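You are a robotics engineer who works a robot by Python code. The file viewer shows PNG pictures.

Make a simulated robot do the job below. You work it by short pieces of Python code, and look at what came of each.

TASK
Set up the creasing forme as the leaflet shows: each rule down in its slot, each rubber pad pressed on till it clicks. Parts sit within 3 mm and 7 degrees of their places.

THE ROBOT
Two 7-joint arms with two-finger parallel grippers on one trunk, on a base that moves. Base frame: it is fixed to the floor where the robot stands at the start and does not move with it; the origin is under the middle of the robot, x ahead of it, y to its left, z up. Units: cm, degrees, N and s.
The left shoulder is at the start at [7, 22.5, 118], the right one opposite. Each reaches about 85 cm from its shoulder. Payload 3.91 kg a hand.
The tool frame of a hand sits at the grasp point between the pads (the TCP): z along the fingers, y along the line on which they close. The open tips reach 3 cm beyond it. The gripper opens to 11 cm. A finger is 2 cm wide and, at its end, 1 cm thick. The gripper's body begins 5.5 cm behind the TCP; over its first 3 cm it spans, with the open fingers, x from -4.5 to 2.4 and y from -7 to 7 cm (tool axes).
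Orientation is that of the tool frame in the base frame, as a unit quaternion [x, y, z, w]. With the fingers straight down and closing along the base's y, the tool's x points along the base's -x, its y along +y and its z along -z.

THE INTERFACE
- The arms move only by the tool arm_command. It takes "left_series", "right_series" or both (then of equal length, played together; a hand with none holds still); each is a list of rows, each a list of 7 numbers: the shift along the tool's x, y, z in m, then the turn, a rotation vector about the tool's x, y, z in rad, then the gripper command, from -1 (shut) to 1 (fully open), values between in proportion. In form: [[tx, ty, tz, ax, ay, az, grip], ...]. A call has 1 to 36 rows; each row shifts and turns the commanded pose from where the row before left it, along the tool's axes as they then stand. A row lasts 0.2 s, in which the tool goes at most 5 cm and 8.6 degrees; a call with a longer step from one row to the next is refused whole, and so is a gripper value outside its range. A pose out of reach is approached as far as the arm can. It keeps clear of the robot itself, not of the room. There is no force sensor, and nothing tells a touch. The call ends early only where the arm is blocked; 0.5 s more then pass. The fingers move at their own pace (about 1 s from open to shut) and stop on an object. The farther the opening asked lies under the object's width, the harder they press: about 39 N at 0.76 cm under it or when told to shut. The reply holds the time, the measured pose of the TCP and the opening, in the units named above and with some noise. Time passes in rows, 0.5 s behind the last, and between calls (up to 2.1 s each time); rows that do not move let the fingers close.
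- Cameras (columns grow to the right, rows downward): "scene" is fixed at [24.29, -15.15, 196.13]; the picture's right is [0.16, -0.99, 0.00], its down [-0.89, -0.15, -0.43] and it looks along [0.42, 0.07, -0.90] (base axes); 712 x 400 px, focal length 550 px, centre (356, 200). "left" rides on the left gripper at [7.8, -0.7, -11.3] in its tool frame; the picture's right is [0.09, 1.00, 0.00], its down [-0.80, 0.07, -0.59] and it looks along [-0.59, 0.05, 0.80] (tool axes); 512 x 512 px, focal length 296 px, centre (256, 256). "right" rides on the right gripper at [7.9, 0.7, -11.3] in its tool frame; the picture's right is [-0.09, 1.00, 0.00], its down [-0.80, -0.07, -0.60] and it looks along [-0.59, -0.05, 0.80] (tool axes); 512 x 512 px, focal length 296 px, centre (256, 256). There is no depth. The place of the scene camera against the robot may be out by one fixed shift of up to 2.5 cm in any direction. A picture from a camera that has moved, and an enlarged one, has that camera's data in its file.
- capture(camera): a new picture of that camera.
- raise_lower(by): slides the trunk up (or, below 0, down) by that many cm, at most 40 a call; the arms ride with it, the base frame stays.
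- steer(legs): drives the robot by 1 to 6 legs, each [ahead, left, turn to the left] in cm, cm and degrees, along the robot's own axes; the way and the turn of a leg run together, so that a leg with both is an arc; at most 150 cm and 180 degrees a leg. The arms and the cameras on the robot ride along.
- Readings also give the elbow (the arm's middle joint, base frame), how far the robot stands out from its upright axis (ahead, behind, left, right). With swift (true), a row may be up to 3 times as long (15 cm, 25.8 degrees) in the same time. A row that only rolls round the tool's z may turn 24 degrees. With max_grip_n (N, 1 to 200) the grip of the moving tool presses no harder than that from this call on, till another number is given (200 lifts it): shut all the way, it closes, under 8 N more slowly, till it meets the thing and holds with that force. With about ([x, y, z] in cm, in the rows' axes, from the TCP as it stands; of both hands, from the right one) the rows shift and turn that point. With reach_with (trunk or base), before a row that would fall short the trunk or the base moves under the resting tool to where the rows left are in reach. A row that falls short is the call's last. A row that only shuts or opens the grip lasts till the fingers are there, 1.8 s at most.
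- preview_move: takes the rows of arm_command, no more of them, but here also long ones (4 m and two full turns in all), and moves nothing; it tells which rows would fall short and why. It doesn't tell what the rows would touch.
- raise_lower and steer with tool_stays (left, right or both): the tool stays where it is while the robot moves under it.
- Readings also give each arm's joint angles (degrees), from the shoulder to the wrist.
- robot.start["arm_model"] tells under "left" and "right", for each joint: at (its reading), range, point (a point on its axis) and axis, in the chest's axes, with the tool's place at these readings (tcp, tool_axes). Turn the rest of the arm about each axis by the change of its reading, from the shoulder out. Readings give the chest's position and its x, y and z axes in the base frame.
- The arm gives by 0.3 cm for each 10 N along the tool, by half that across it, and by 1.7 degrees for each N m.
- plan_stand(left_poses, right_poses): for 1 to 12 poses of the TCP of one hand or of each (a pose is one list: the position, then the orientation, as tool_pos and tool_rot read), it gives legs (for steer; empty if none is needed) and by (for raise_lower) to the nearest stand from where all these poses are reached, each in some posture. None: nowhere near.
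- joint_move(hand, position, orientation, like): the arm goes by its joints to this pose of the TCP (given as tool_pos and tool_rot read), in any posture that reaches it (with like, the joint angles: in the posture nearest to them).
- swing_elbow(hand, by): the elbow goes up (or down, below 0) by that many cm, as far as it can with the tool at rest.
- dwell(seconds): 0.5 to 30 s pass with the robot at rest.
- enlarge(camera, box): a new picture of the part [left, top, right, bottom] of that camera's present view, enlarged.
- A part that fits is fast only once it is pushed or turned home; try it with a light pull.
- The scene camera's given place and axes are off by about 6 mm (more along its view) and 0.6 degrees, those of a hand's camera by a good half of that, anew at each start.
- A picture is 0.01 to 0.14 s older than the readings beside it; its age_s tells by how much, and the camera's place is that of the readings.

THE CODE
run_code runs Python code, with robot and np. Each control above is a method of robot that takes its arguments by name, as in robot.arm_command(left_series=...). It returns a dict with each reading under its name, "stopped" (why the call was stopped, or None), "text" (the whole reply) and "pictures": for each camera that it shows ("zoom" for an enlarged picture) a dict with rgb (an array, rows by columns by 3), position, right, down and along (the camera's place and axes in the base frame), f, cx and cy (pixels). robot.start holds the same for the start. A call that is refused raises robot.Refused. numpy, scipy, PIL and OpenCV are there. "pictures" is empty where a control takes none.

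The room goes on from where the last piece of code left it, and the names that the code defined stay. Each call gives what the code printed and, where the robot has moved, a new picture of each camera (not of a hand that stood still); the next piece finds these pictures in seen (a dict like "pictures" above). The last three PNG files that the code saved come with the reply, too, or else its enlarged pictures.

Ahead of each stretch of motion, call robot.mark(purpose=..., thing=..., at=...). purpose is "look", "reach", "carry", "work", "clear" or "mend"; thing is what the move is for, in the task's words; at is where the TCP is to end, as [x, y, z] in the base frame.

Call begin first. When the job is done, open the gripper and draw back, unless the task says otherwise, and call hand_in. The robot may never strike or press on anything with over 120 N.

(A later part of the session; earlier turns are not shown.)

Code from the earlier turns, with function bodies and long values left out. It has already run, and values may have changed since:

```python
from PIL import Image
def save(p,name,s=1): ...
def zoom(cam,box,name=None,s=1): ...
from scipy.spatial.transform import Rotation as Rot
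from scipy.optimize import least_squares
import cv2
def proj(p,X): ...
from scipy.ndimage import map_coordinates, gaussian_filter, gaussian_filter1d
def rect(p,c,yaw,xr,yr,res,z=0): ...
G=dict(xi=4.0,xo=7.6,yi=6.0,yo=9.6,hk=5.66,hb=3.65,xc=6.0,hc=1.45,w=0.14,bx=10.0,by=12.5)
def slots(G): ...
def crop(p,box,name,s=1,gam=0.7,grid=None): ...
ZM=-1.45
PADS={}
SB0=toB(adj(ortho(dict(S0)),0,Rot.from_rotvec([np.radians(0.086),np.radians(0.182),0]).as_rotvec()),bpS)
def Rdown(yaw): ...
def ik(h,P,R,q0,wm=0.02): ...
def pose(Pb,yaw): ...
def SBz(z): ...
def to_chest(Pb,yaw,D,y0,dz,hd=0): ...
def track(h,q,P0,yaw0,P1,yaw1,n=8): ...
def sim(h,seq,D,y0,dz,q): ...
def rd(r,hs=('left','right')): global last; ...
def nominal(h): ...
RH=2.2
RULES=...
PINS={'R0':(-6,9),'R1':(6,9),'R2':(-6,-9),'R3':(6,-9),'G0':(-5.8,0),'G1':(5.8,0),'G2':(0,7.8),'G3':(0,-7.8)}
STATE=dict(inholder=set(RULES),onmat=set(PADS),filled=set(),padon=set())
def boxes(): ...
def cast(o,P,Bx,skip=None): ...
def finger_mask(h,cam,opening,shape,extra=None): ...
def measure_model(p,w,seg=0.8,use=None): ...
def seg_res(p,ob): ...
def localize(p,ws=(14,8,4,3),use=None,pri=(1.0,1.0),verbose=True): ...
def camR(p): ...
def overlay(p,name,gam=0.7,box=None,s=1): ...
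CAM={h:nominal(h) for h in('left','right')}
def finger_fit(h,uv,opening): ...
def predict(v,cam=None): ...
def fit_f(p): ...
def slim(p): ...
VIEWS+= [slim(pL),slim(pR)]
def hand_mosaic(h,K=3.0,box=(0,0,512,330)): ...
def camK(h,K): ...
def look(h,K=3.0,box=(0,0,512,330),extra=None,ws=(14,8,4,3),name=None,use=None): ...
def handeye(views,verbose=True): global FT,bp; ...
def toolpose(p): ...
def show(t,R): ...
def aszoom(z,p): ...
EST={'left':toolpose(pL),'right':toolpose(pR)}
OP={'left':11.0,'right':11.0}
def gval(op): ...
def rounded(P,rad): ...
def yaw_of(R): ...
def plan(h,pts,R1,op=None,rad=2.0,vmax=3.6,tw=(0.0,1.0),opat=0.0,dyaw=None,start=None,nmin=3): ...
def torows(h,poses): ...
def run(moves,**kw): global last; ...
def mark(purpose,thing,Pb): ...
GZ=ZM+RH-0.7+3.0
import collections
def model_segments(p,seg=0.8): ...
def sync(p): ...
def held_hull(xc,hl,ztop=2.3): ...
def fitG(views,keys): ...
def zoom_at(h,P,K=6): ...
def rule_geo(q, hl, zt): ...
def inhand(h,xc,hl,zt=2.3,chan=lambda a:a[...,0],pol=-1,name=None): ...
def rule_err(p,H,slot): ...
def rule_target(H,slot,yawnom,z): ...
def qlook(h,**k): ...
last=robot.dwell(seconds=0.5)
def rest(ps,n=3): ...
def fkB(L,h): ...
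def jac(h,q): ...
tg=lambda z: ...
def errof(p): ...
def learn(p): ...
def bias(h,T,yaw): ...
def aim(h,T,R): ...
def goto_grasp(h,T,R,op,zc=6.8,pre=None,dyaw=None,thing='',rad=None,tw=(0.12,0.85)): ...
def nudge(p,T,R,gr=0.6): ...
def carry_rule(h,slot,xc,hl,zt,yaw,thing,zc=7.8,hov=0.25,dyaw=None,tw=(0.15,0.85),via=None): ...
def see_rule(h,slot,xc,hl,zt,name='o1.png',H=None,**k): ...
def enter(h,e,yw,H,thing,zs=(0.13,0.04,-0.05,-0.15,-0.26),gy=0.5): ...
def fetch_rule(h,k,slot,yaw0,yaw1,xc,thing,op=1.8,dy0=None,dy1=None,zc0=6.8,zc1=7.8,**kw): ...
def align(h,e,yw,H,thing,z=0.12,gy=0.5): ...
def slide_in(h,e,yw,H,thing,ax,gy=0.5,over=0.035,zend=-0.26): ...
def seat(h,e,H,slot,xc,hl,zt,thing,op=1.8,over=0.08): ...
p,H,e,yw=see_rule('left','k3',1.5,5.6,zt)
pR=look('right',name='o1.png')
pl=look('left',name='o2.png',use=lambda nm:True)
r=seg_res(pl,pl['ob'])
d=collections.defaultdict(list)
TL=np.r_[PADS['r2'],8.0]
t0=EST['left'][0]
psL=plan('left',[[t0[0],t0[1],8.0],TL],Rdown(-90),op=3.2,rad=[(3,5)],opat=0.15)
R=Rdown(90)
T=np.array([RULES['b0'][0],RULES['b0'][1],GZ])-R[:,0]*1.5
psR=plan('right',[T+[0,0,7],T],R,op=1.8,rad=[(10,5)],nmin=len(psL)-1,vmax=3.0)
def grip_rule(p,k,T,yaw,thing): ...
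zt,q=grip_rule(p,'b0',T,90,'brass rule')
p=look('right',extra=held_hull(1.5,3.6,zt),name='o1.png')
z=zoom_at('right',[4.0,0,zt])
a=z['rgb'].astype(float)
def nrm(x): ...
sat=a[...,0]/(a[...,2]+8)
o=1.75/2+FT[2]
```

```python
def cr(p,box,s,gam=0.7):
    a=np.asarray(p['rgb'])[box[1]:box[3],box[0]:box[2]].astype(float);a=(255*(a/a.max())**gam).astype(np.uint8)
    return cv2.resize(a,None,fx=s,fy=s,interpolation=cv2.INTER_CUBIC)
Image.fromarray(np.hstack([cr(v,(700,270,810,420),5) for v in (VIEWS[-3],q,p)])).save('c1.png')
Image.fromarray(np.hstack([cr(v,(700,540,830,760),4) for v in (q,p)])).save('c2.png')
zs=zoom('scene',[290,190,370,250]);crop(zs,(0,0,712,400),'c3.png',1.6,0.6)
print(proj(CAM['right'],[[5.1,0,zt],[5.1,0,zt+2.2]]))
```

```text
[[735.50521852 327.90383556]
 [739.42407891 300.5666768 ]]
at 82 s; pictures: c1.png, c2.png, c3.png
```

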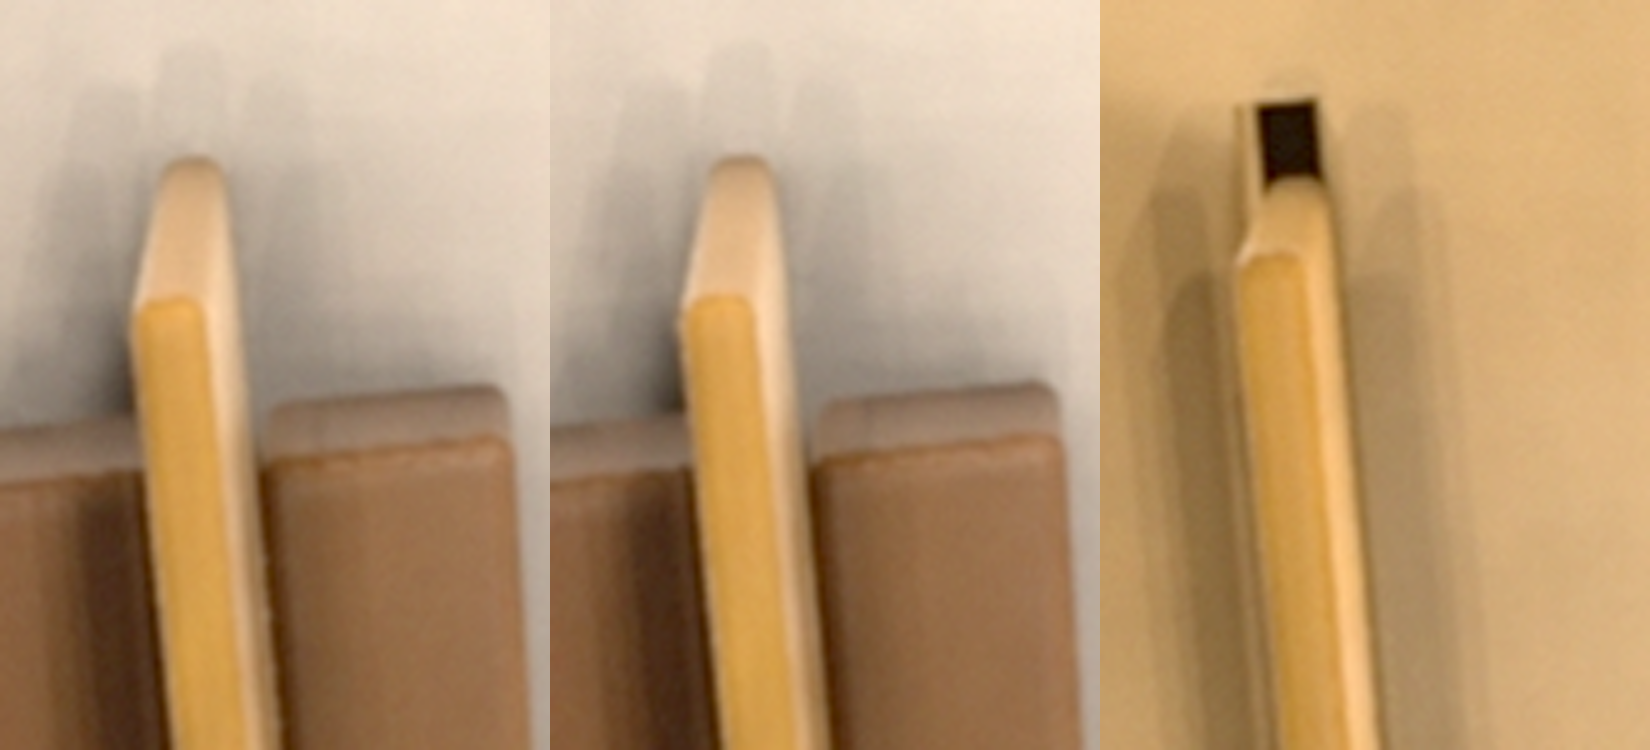

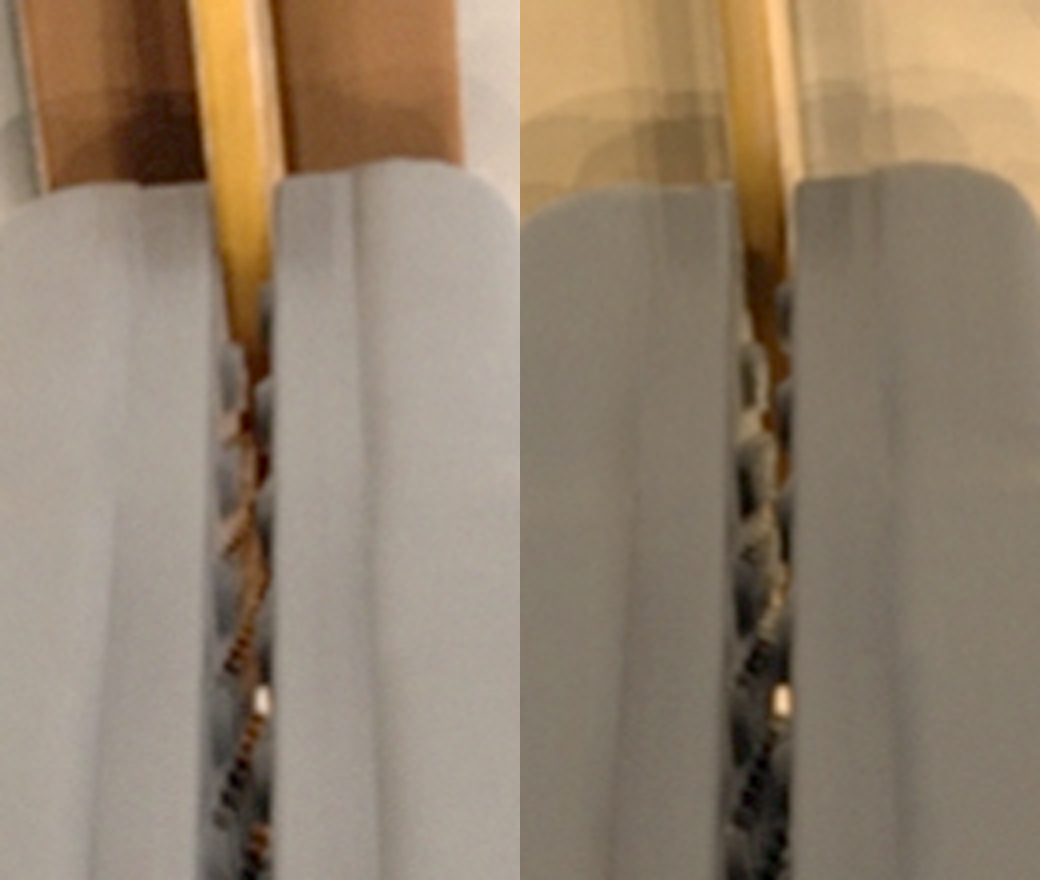

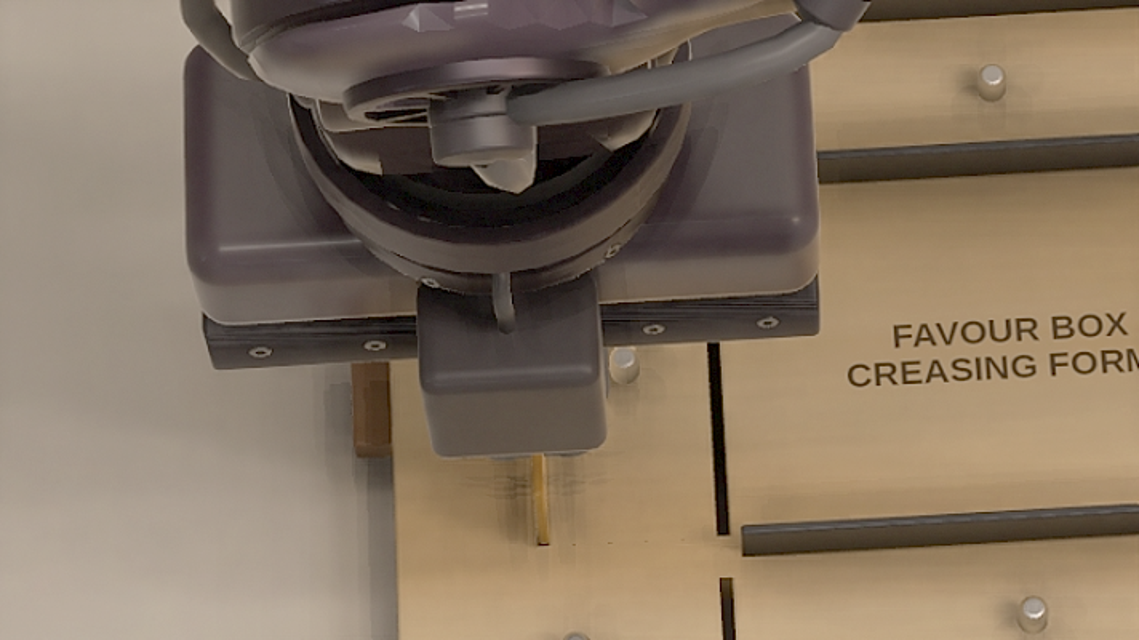

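```python
uv=proj(SB0,[-3,9.6,1]);b=[int(uv[0]-20),int(uv[1]-12),int(uv[0]+40),int(uv[1]+22)]
zs=SBz(zoom('scene',b));a=zs['rgb'].astype(float);print(zs['f'])
sat=a[...,0]/(a[...,2]+8)
u0=int(proj(zs,[-3,9.6,1])[0])
Image.fromarray(np.hstack([nrm(a[:,u0-60:u0+60]),np.dstack([nrm(sat[:,u0-60:u0+60])]*3)])[40:300]).resize((960,1040),Image.BICUBIC).save('c1.png')
t,R=toolpose(p)
def cc(P): return ((proj(zs,P)-[u0-60,40])*4).round(0).tolist()
print('slot end',cc([[-3.655,9.73,0],[-3.655,9.47,0]]),'b1 slot end',proj(zs,[-3.655,6,0]))
def corners(x,z,th):
    Ry=Rot.from_rotvec([0,-th,0]).as_matrix()  # nose (tool +x) goes to tool +z
    P=np.array([[5.08,0,zt],[5.08,0,zt+2.2],[-2.12,0,zt],[-2.12,0,zt+2.2]])-[0,0,2.7]
    return P@Ry.T+[x,0,2.7+z]
for args in[(0,0,0),(0.035,0,0.076),(0,0.2,0.076),(0.05,-0.08,0.076)]:
    C=corners(*args);W=t+C@R.T;print(args,'hand',proj(CAM['right'],C[:2])[:,1].round(1),'scene far top,bottom',cc(W[2:]),'z',W[[1,3],2].round(2))
save(zs,'c2.png',1.5)
```

```text
6464.7
slot end [[228.0, 651.0], [286.0, 648.0]] b1 slot end [444.10348963 191.11640313]
(0, 0, 0) hand [329.5 302. ] scene far top,bottom [[247.0, 457.0], [270.0, 633.0]] z [0.28 0.25]
(0.035, 0, 0.076) hand [320.4 306.3] scene far top,bottom [[245.0, 429.0], [270.0, 641.0]] z [-0.1   0.42]
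(0, 0.2, 0.076) hand [320.5 306.5] scene far top,bottom [[247.0, 453.0], [272.0, 664.0]] z [-0.3   0.22]
(0.05, -0.08, 0.076) hand [320.3 306.1] scene far top,bottom [[244.0, 420.0], [269.0, 631.0]] z [-0.02  0.5 ]
at 82 s; pictures: c1.png, c2.png
```

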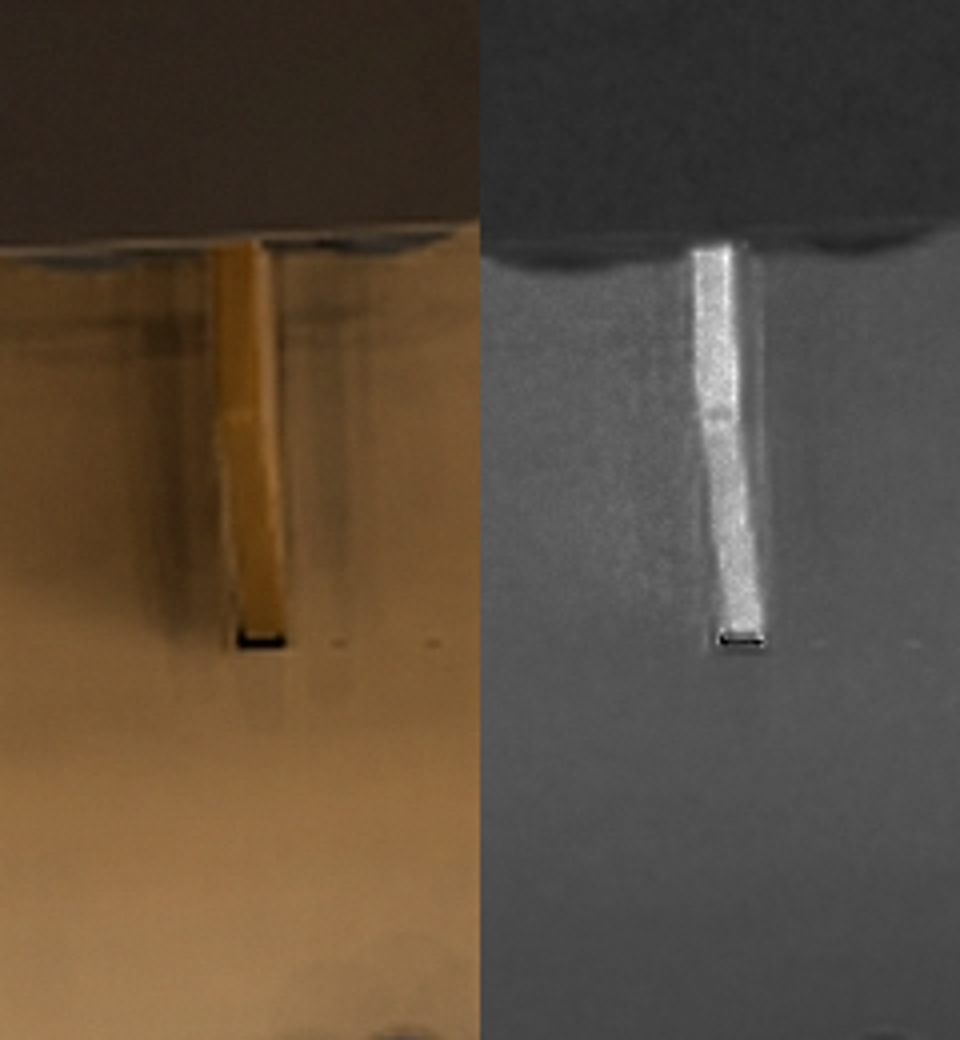

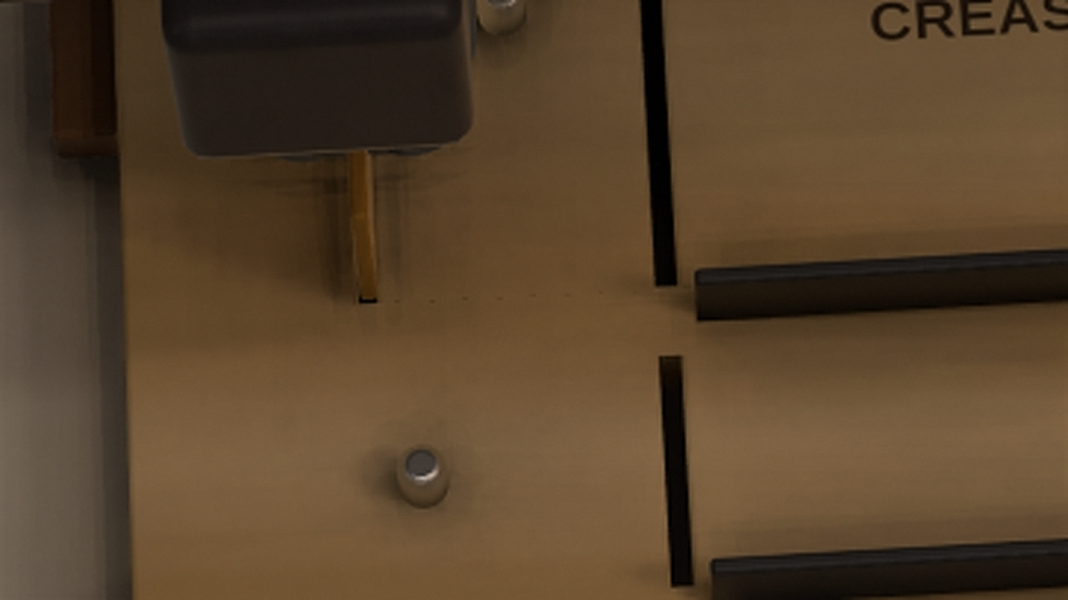

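```python
satc=lambda a:100*a[...,0]/(a[...,2]+8)
z0=z
t0,R0=EST['right'];T=t0+[0,0.04,0.25]
mark('mend','brass rule',T);run({'right':rest(plan('right',[T],R0,nmin=2),2)})
p=look('right',extra=held_hull(1.5,3.6,zt));print(show(*toolpose(p)));learn(p)
z=zoom_at('right',[4.0,0,zt])
Image.fromarray(np.hstack([cr(v,(190,0,300,130),6) for v in (z0,z)])).save('c1.png')
zs=SBz(zoom('scene',b));a=zs['rgb'].astype(float);sat=a[...,0]/(a[...,2]+8)
Image.fromarray(np.hstack([nrm(a[:,u0-60:u0+60]),np.dstack([nrm(sat[:,u0-60:u0+60])]*3)])[40:300]).resize((960,1040),Image.BICUBIC).save('c2.png')
t,R=toolpose(p);W=t+corners(0.05,-0.08,0.076)@R.T;print(cc(W[2:]),W.round(2))
```

```text
rows 4 t 82.6 stopped None chest z 124.09
  right read-cmd [ 0.03 -0.13 -0.17] open 0.07 [104.7, -7.8, -117.7, 84.0, -61.9, 16.9, 3.1]
loc n=48 med|r|=0.17 moved [-0.076 -0.051  0.002] [ 0.22 -0.06  0.03] sd [0.029 0.01  0.019]
[-1.531  9.467  5.065] yaw 179.99 tilt(z-axis xy) [ 0.26 -0.03]
lag [-0.039 -0.146 -0.172  0.126  0.011 -0.004]
[[254.0, 389.0], [279.0, 601.0]] [[ 3.62  9.47  2.43]
 [ 3.47  9.46  0.24]
 [-3.56  9.47  2.94]
 [-3.72  9.47  0.75]]
at 83 s; pictures: scene, c1.png, c2.png
```

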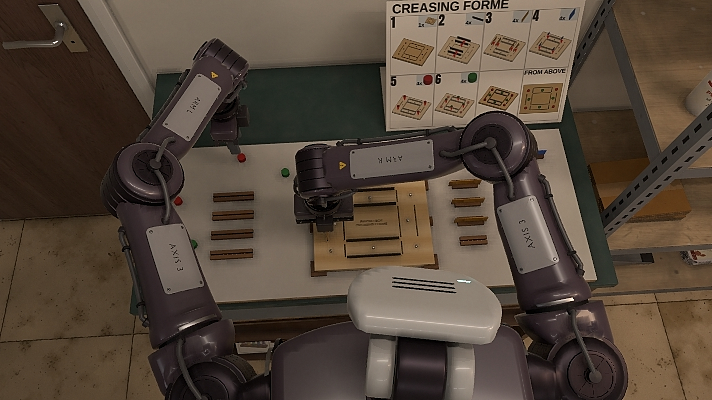

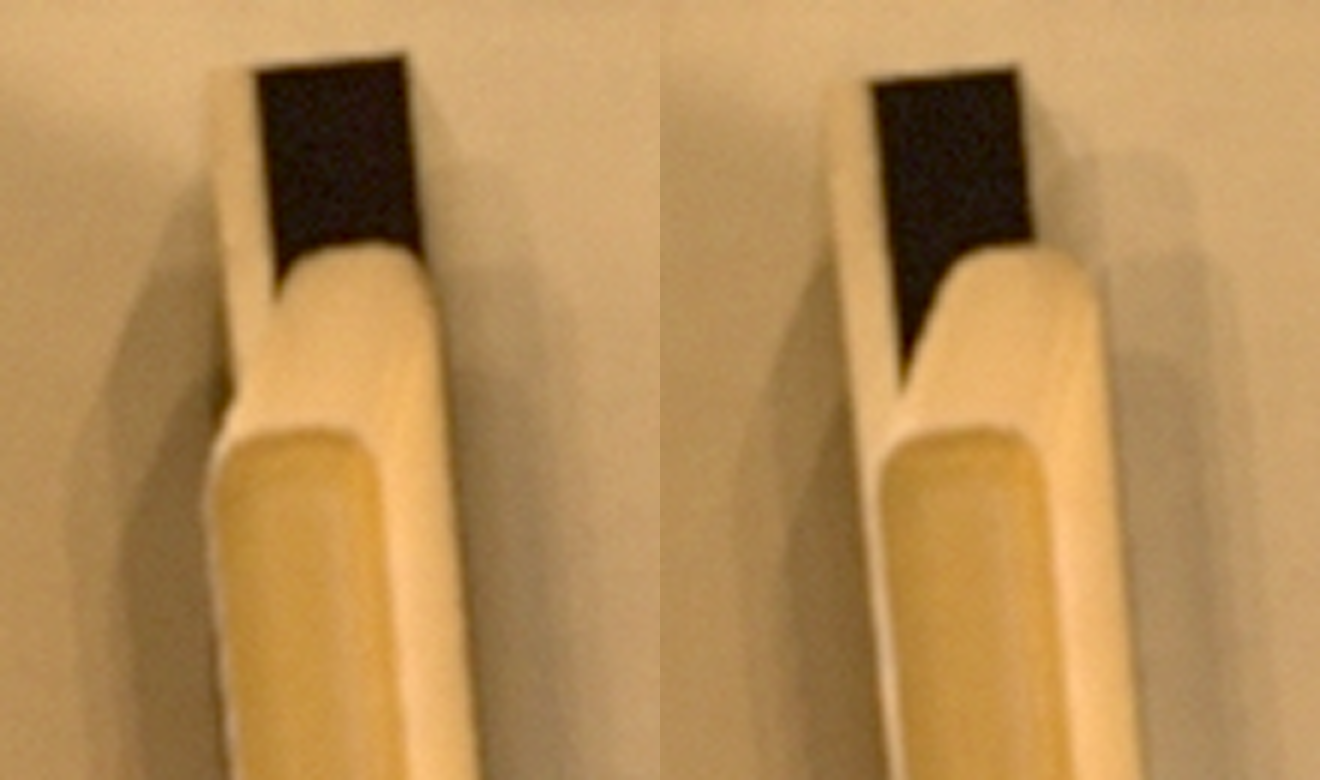

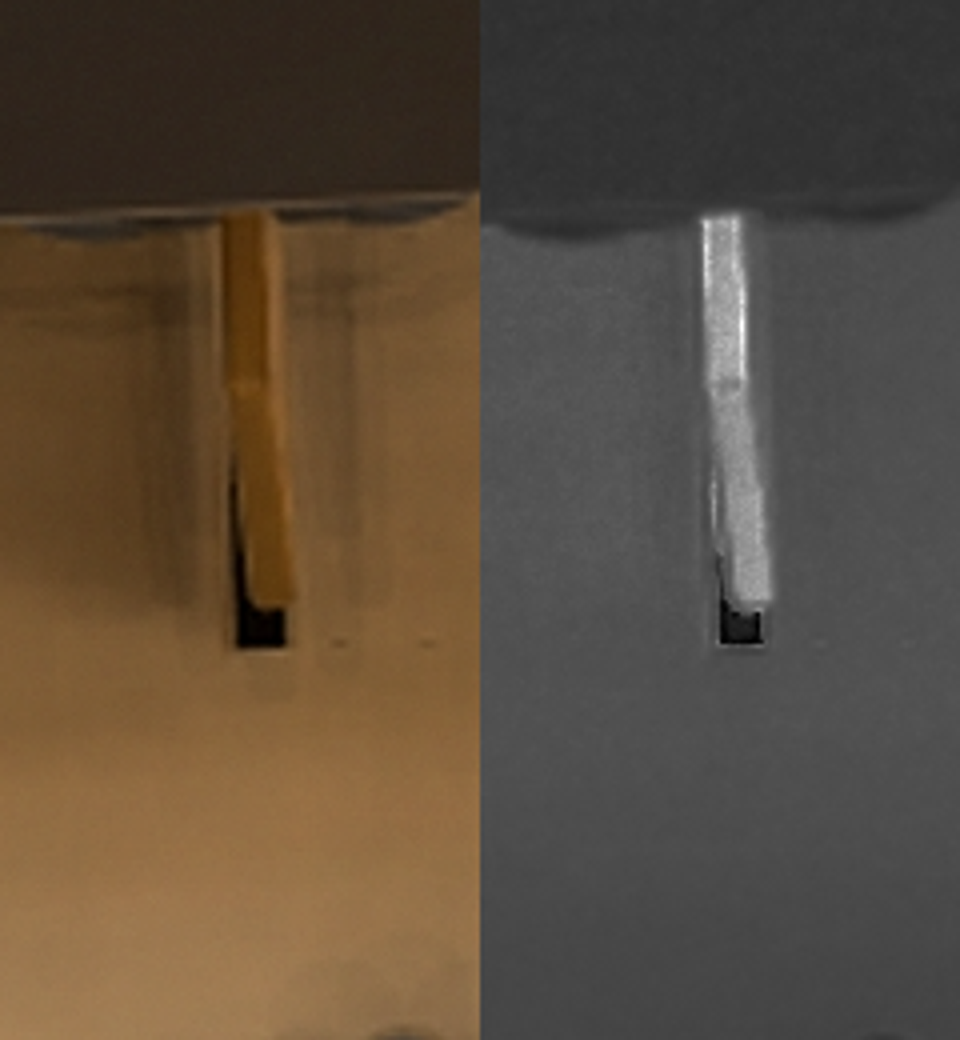

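```python
PITCH=0.0
def rule_geo(q,hl,zt):
    d=np.array([np.cos(q[1])*np.cos(PITCH),np.sin(q[1]),np.sin(PITCH)]);n=np.array([-np.sin(q[1]),np.cos(q[1]),0]);return np.array([0,q[0],zt]),d,n
_inhand=inhand
def inhand(h,xc,hl,zt=2.3,**k):
    H=_inhand(h,xc,hl,zt,**k);H['c']=H['c']-[0,0,RH]+RH*np.cross(H['d'],H['n']);return H
def rule_target(H,slot,yawnom,z):
    s=slots(G)[slot];d=H['d'];n=H.get('n',np.array([0,1.,0]));Rh=np.array([d,n,np.cross(d,n)]).T;U,_,V=np.linalg.svd(Rh);R=Rdown(yawnom)@(U@V).T
    return np.array([s[0],s[1],z])-R@H['c'],R
PITCH=0.076;zt=2.27;BR=dict(chan=satc,pol=1)
H=inhand('right',1.55,3.6,zt,name='c1.png',**BR);e,yw,ax=rule_err(p,H,'b0');print(H['c'],corners(0.05,-0.08,0.076)[[1,3]].mean(0))
T,R=rule_target(H,'b0',180,0.22);print(show(T,R))
Tc,Rc=nudge(p,T,R,1.0)
mark('mend','brass rule',T);run({'right':rest(plan('right',[Tc],Rc,nmin=4),3)})
p,H,e,yw=see_rule('right','b0',1.55,3.6,zt,**BR);print(show(*toolpose(p)));overlay(p,'o1.png',box=(500,160,1100,760),s=1.2)
```

```text
in hand: y -0.012 yaw -0.10 end 5.152 half-thick 0.094 n=43 med 0.04
rule bottom vs slot: across -0.121 along -0.129 z 0.490 yaw 0.08  ends across -0.116 -0.126 pitch -4.09
[ 1.38028504 -0.0146403   4.58147319] [1.39133728 0.         4.49726245]
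[-1.724  9.588  4.683] yaw 179.90 tilt(z-axis xy) [ 4.35 -0.  ]
rows 7 t 84.1 stopped None chest z 124.09
  right read-cmd [ 0.02 -0.15 -0.18] open 0.06 [105.1, -8.1, -117.7, 86.9, -61.5, 11.7, 6.0]
loc n=47 med|r|=0.17 moved [-0.101  0.004  0.087] [0.24 0.04 0.07] sd [0.033 0.011 0.018]
in hand: y -0.013 yaw -0.07 end 5.151 half-thick 0.094 n=43 med 0.03
rule bottom vs slot: across 0.041 along -0.049 z 0.312 yaw -0.01  ends across 0.040 0.041 pitch 0.07
[-1.778  9.63   4.774] yaw 179.93 tilt(z-axis xy) [ 4.42 -0.04]
at 84 s; pictures: scene, right, c1.png, o1.png
```

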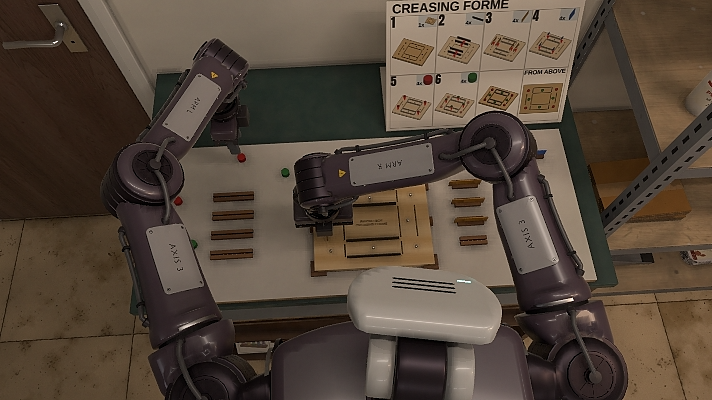

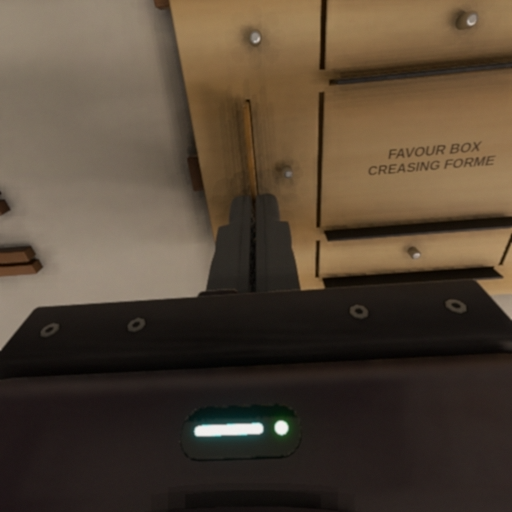

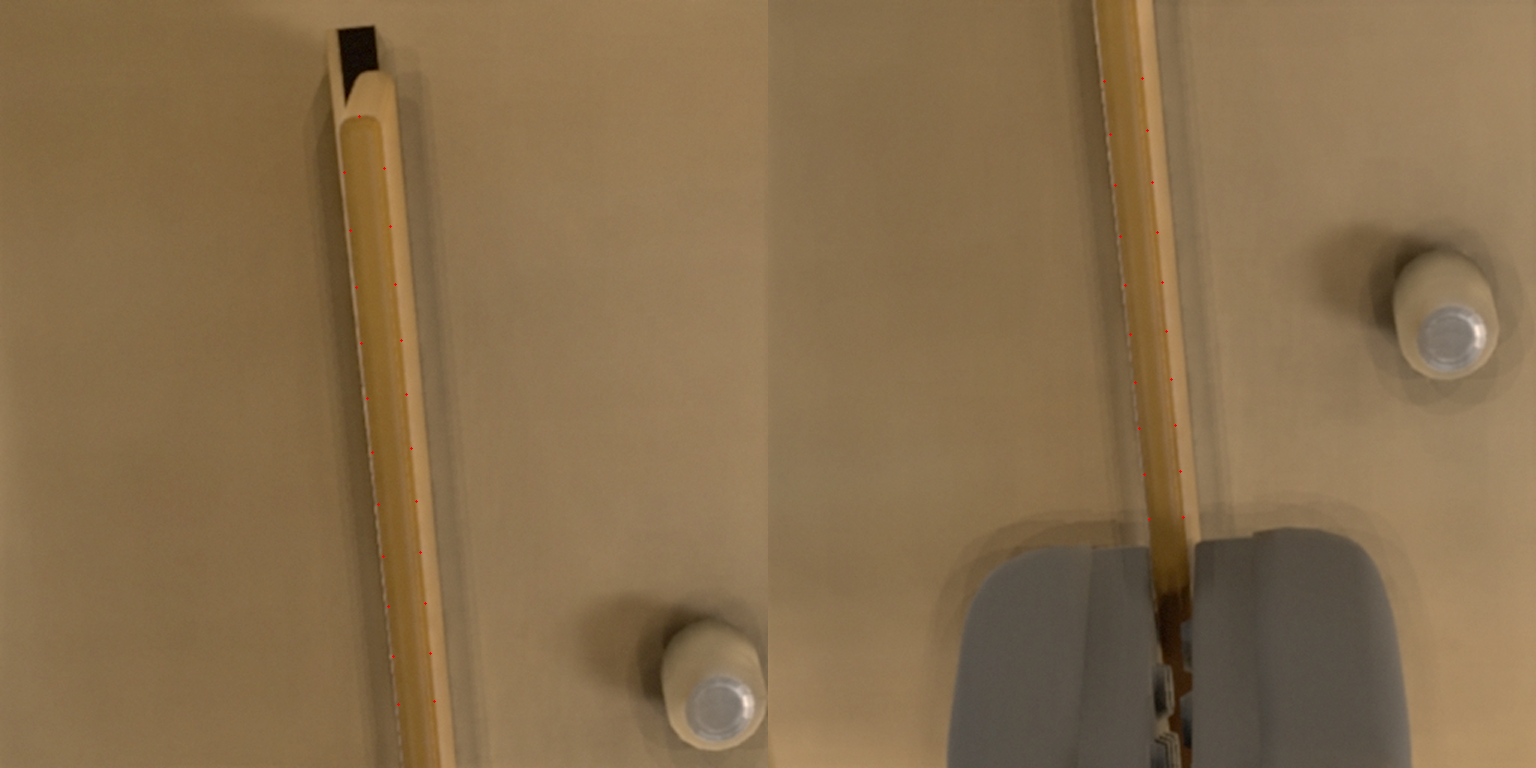

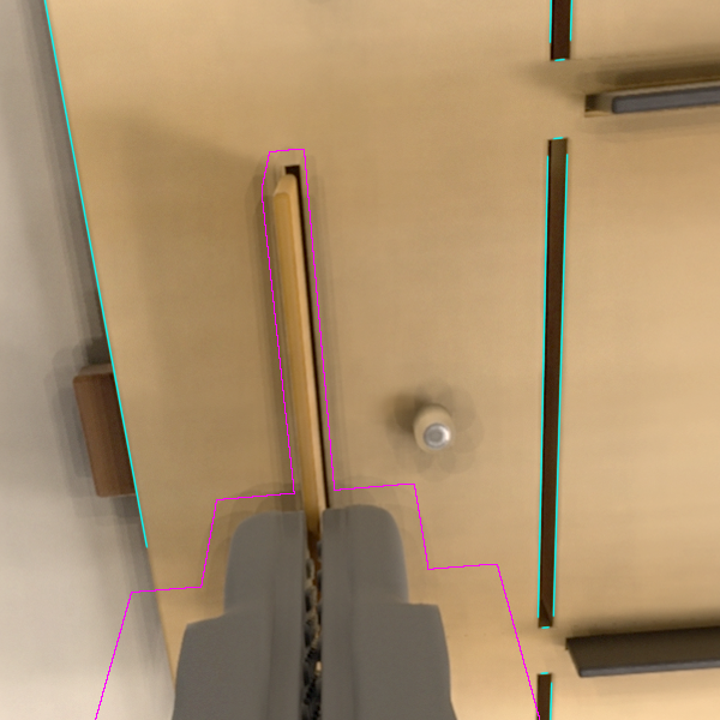

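```python
slide_in('right',e,yw,H,'brass rule',np.array([1.,0,0]))
p,H,e,yw=see_rule('right','b0',1.55,3.6,zt,**BR);print(errof(p).round(3));overlay(p,'o1.png',box=(500,160,1100,760),s=1.2)
```

```text
rows 8 t 85.8 stopped None chest z 124.09
  right read-cmd [-0.01  0.04 -0.13] open 0.06 [104.4, -8.3, -118.2, 86.3, -61.1, 11.4, 5.7]
loc n=41 med|r|=0.16 moved [-0.044 -0.116  0.068] [ 0.21 -0.06  0.07] sd [0.044 0.022 0.018]
in hand: y -0.013 yaw -0.08 end 5.152 half-thick 0.094 n=43 med 0.03
rule bottom vs slot: across 0.023 along 0.053 z -0.250 yaw 0.00  ends across 0.023 0.023 pitch 0.06
[-0.039 -0.045 -0.071  0.078 -0.048  0.023]
at 86 s; pictures: scene, right, o1.png
```

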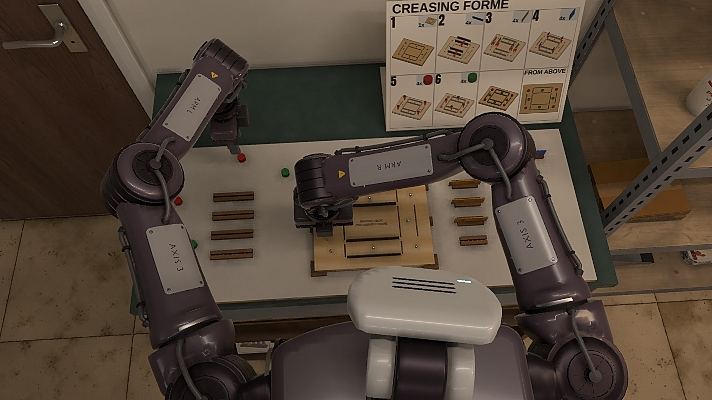

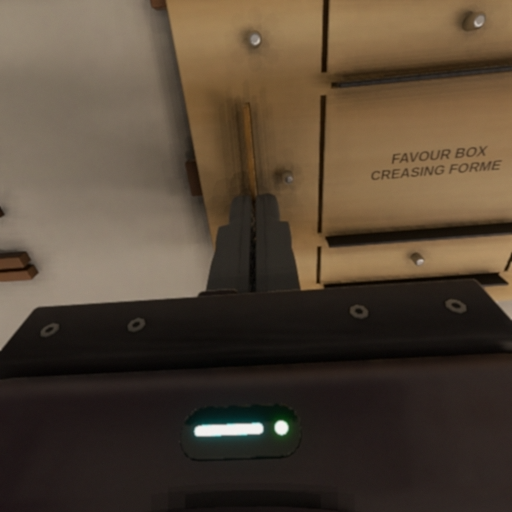

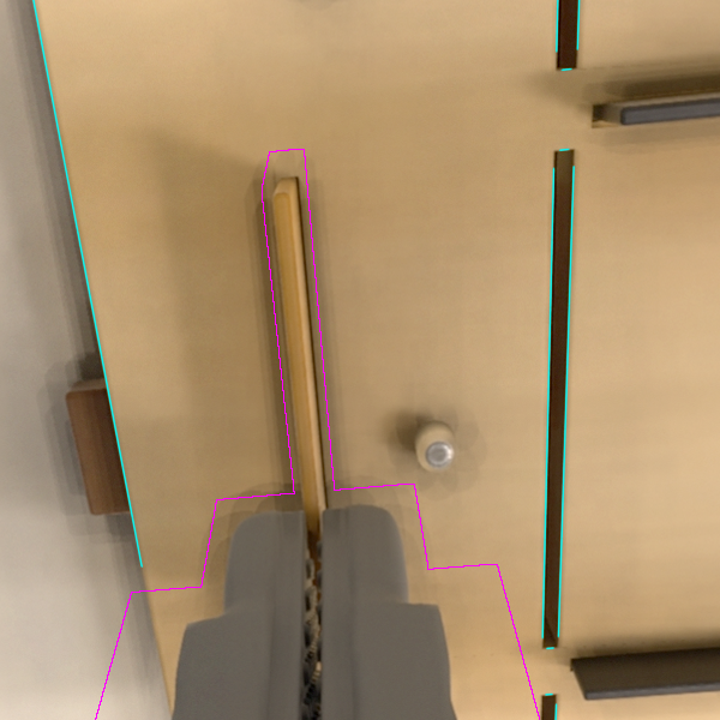

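```python
seat('right',e,H,'b0',1.55,3.6,zt,'brass rule',over=0.06)
PITCH=0.0
src=[v for v in VIEWS if v['t']==39.2][0]
RES=0.0125
def hp(im):
    g=np.log(im.astype(np.float32)@np.array([.5,.5,0],np.float32)+8);return cv2.GaussianBlur(g,(0,0),1.2)-cv2.GaussianBlur(g,(0,0),14)
def rtext(p): return hp(rect(p,np.zeros(3),0,(-1.4,1.4),(-4.2,4.2),RES))
TPL=rtext(src);Image.fromarray(nrm(TPL)).save('c1.png')
PATCH=[(0.4,y,0.42,0.62) for y in(-1.8,-0.6,0.6,1.8)]+[(-0.4,y,0.42,0.57) for y in(-2.8,-1.7,-0.57,0.57,1.7,2.8)]
def free_of(p,Q,Bx,skip):
    uv=proj(p,Q)
    if ((Q-p['position'])@p['along']).min()<3 or uv.min()<4 or uv[:,0].max()>p['rgb'].shape[1]-4 or uv[:,1].max()>p['rgb'].shape[0]-4: return False
    if p['mask'][uv[:,1].astype(int),uv[:,0].astype(int)].any(): return False
    return not (cast(p['position'],Q,Bx,skip)[0]<0.999).any()
def ptobs(nm,P,uv,wt): 
    P=np.array(P,float);return [(nm,P-e*0.1,P+e*0.1,uv,wt) for e in(np.array([1.,0,0]),np.array([0,1.,0]))]
def extra_obs(p,w):
    out=[];Bx=boxes();im=None;o=p['position']
    for x,y,hx,hy in PATCH:
        Q=np.array([[x+a*hx,y+b*hy,0] for a in(-1,0,1) for b in(-1,0,1)])
        if not free_of(p,Q,Bx,0): continue
        if im is None: im=rtext(p)
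        i,j=int(round((1.4-x)/RES)),int(round((4.2-y)/RES));hi,hj=int(hx/RES),int(hy/RES);m=int(min(30,w*1.8+3))
        c=cv2.matchTemplate(im[i-hi-m:i+hi+m+1,j-hj-m:j+hj+m+1],TPL[i-hi:i+hi+1,j-hj:j+hj+1],cv2.TM_CCOEFF_NORMED);a,b=np.unravel_index(c.argmax(),c.shape)
        if c[a,b]<0.75 or a in(0,2*m) or b in(0,2*m): continue
        da=a-m+0.5*(c[a-1,b]-c[a+1,b])/(c[a-1,b]-2*c[a,b]+c[a+1,b]);db=b-m+0.5*(c[a,b-1]-c[a,b+1])/(c[a,b-1]-2*c[a,b]+c[a,b+1])
        out+=ptobs('text',[x,y,0],proj(p,[x-da*RES,y-db*RES,0]),1.0)
    if w<=8:
        pins=[i for i,b in enumerate(Bx) if b[0]=='pin']
        for (k,v),bi in zip(PINS.items(),pins):
            if k in STATE['padon']: continue
            C=np.r_[v,0.7]
            if not free_of(p,C+np.array([[a,b,0] for a in(-.3,.3) for b in(-.3,.3)]),Bx,[0,bi]): continue
            a=rect(p,C,0,(-.5,.5),(-.5,.5),0.01).astype(np.float32);g=gaussian_filter(a[...,2]/(a[...,0]+5),1.5)
            th=np.linspace(0,2*np.pi,32,endpoint=False);rs=np.arange(8,34,.5);c0=np.array([50.,50.])
            for it in range(2):
                pts=[]
                for t_ in th:
                    u=np.array([np.cos(t_),np.sin(t_)]);pr=map_coordinates(g,(c0+rs[:,None]*u).T,order=1);dd=gaussian_filter1d(pr,2,order=1);pts.append(c0+rs[dd.argmin()]*u)
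                pts=np.array(pts);s=least_squares(lambda q:np.linalg.norm(pts-q[:2],axis=1)-q[2],np.r_[c0,20],loss='cauchy',f_scale=.7);c0=s.x[:2]
            if 17<s.x[2]<24 and np.median(np.abs(s.fun))<1.2: out+=ptobs('pin'+k,C,proj(p,C+np.r_[(50-c0)*0.01,0]),1.0)
    return out
_mm=measure_model
def measure_model(p,w,seg=0.8,use=None): return _mm(p,w,seg,use)+extra_obs(p,w)
for v in [v for v in VIEWS if v['t'] in(21.5,52.0,66.1,82.6,85.8)][-4:]+[src]:
    ob=extra_obs(v,4);r=seg_res(v,ob);print(v['t'],[(o_[0],round(float(a),1),round(float(b),1)) for o_,a,b in zip(ob[::2],r[::2],r[1::2])])
```

```text
rows 4 t 86.8 stopped None chest z 124.07
  right read-cmd [-0.08 -0.01  0.13] open 0.06 [103.4, -8.6, -118.9, 85.8, -60.5, 10.7, 5.5]
loc n=39 med|r|=0.12 moved [ 0.071 -0.063 -0.033] [0.21 0.05 0.08] sd [0.038 0.021 0.017]
rule bottom vs slot: across 0.021 along 0.050 z -1.057 yaw 0.02  ends across 0.023 0.020 pitch 0.07
Traceback (most recent call last):
  File "code58", line 1, in <module>
    seat('right',e,H,'b0',1.55,3.6,zt,'brass rule',over=0.06)
    ~~~~^^^^^^^^^^^^^^^^^^^^^^^^^^^^^^^^^^^^^^^^^^^^^^^^^^^^^
  File "code48", line 6, in seat
    assert e[2]<-SD+0.08,'not down'
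           ^^^^^^^^^^^^^
AssertionError: not down
at 87 s; pictures: scene, right, 518_zoom.png, 519_zoom.png, 520_zoom.png
```

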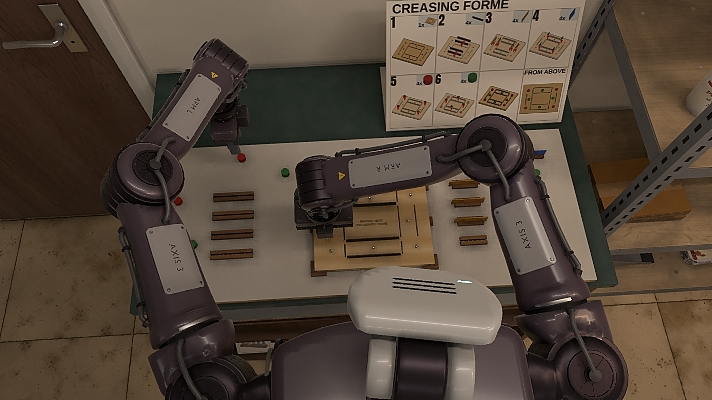

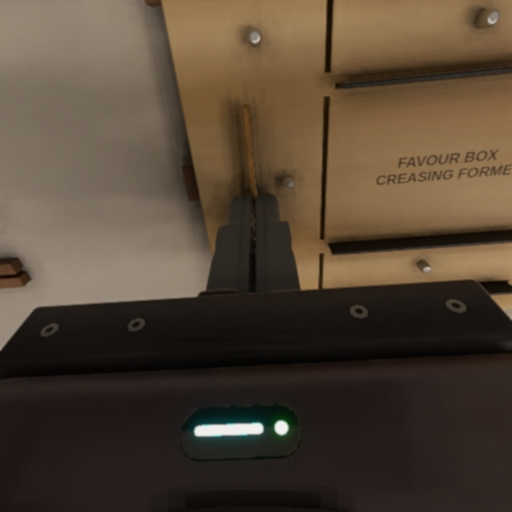

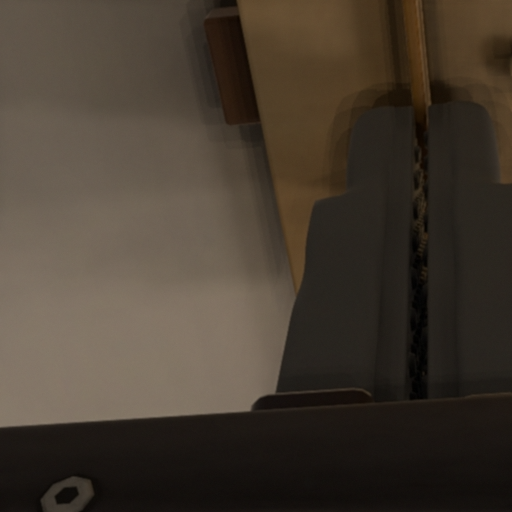

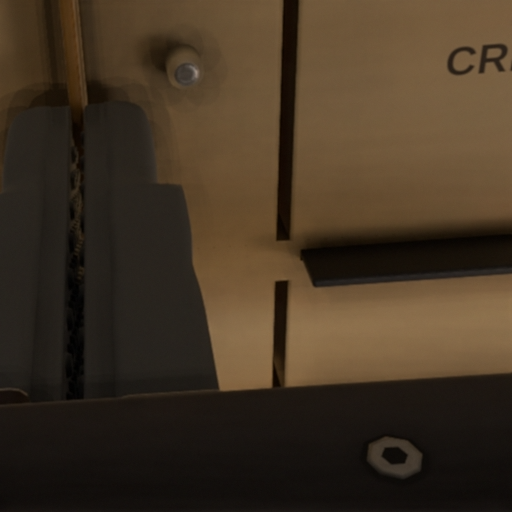

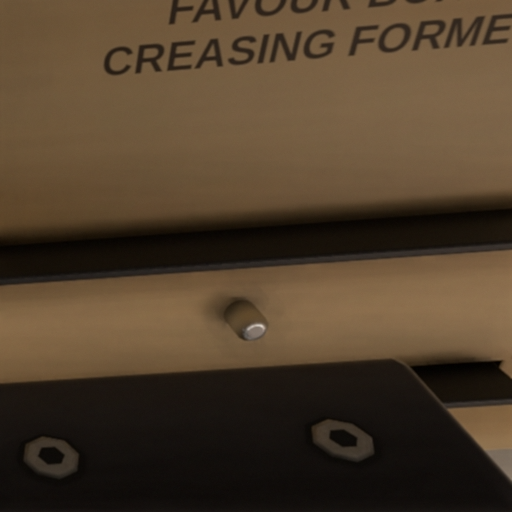

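```python
zs=SBz(zoom('scene',b));a=zs['rgb'].astype(float);sat=a[...,0]/(a[...,2]+8)
Image.fromarray(np.hstack([nrm(a[:,u0-60:u0+60]),np.dstack([nrm(sat[:,u0-60:u0+60])]*3)])[40:300]).resize((960,1040),Image.BICUBIC).save('c2.png')
print(cc([[-3.55,9.62,z_] for z_ in(0,1.03,1.14)]))
z=zoom_at('right',[4.0,0,zt]);Image.fromarray(np.hstack([cr(v,(190,0,300,130),6) for v in (z0,z)])).save('c1.png')
H2=inhand('right',1.55,3.6,zt,**BR)
```

```text
[[252.0, 628.0], [240.0, 546.0], [239.0, 537.0]]
in hand: y -0.014 yaw -0.09 end 5.152 half-thick 0.094 n=43 med 0.03
at 87 s; pictures: c2.png, c1.png
```

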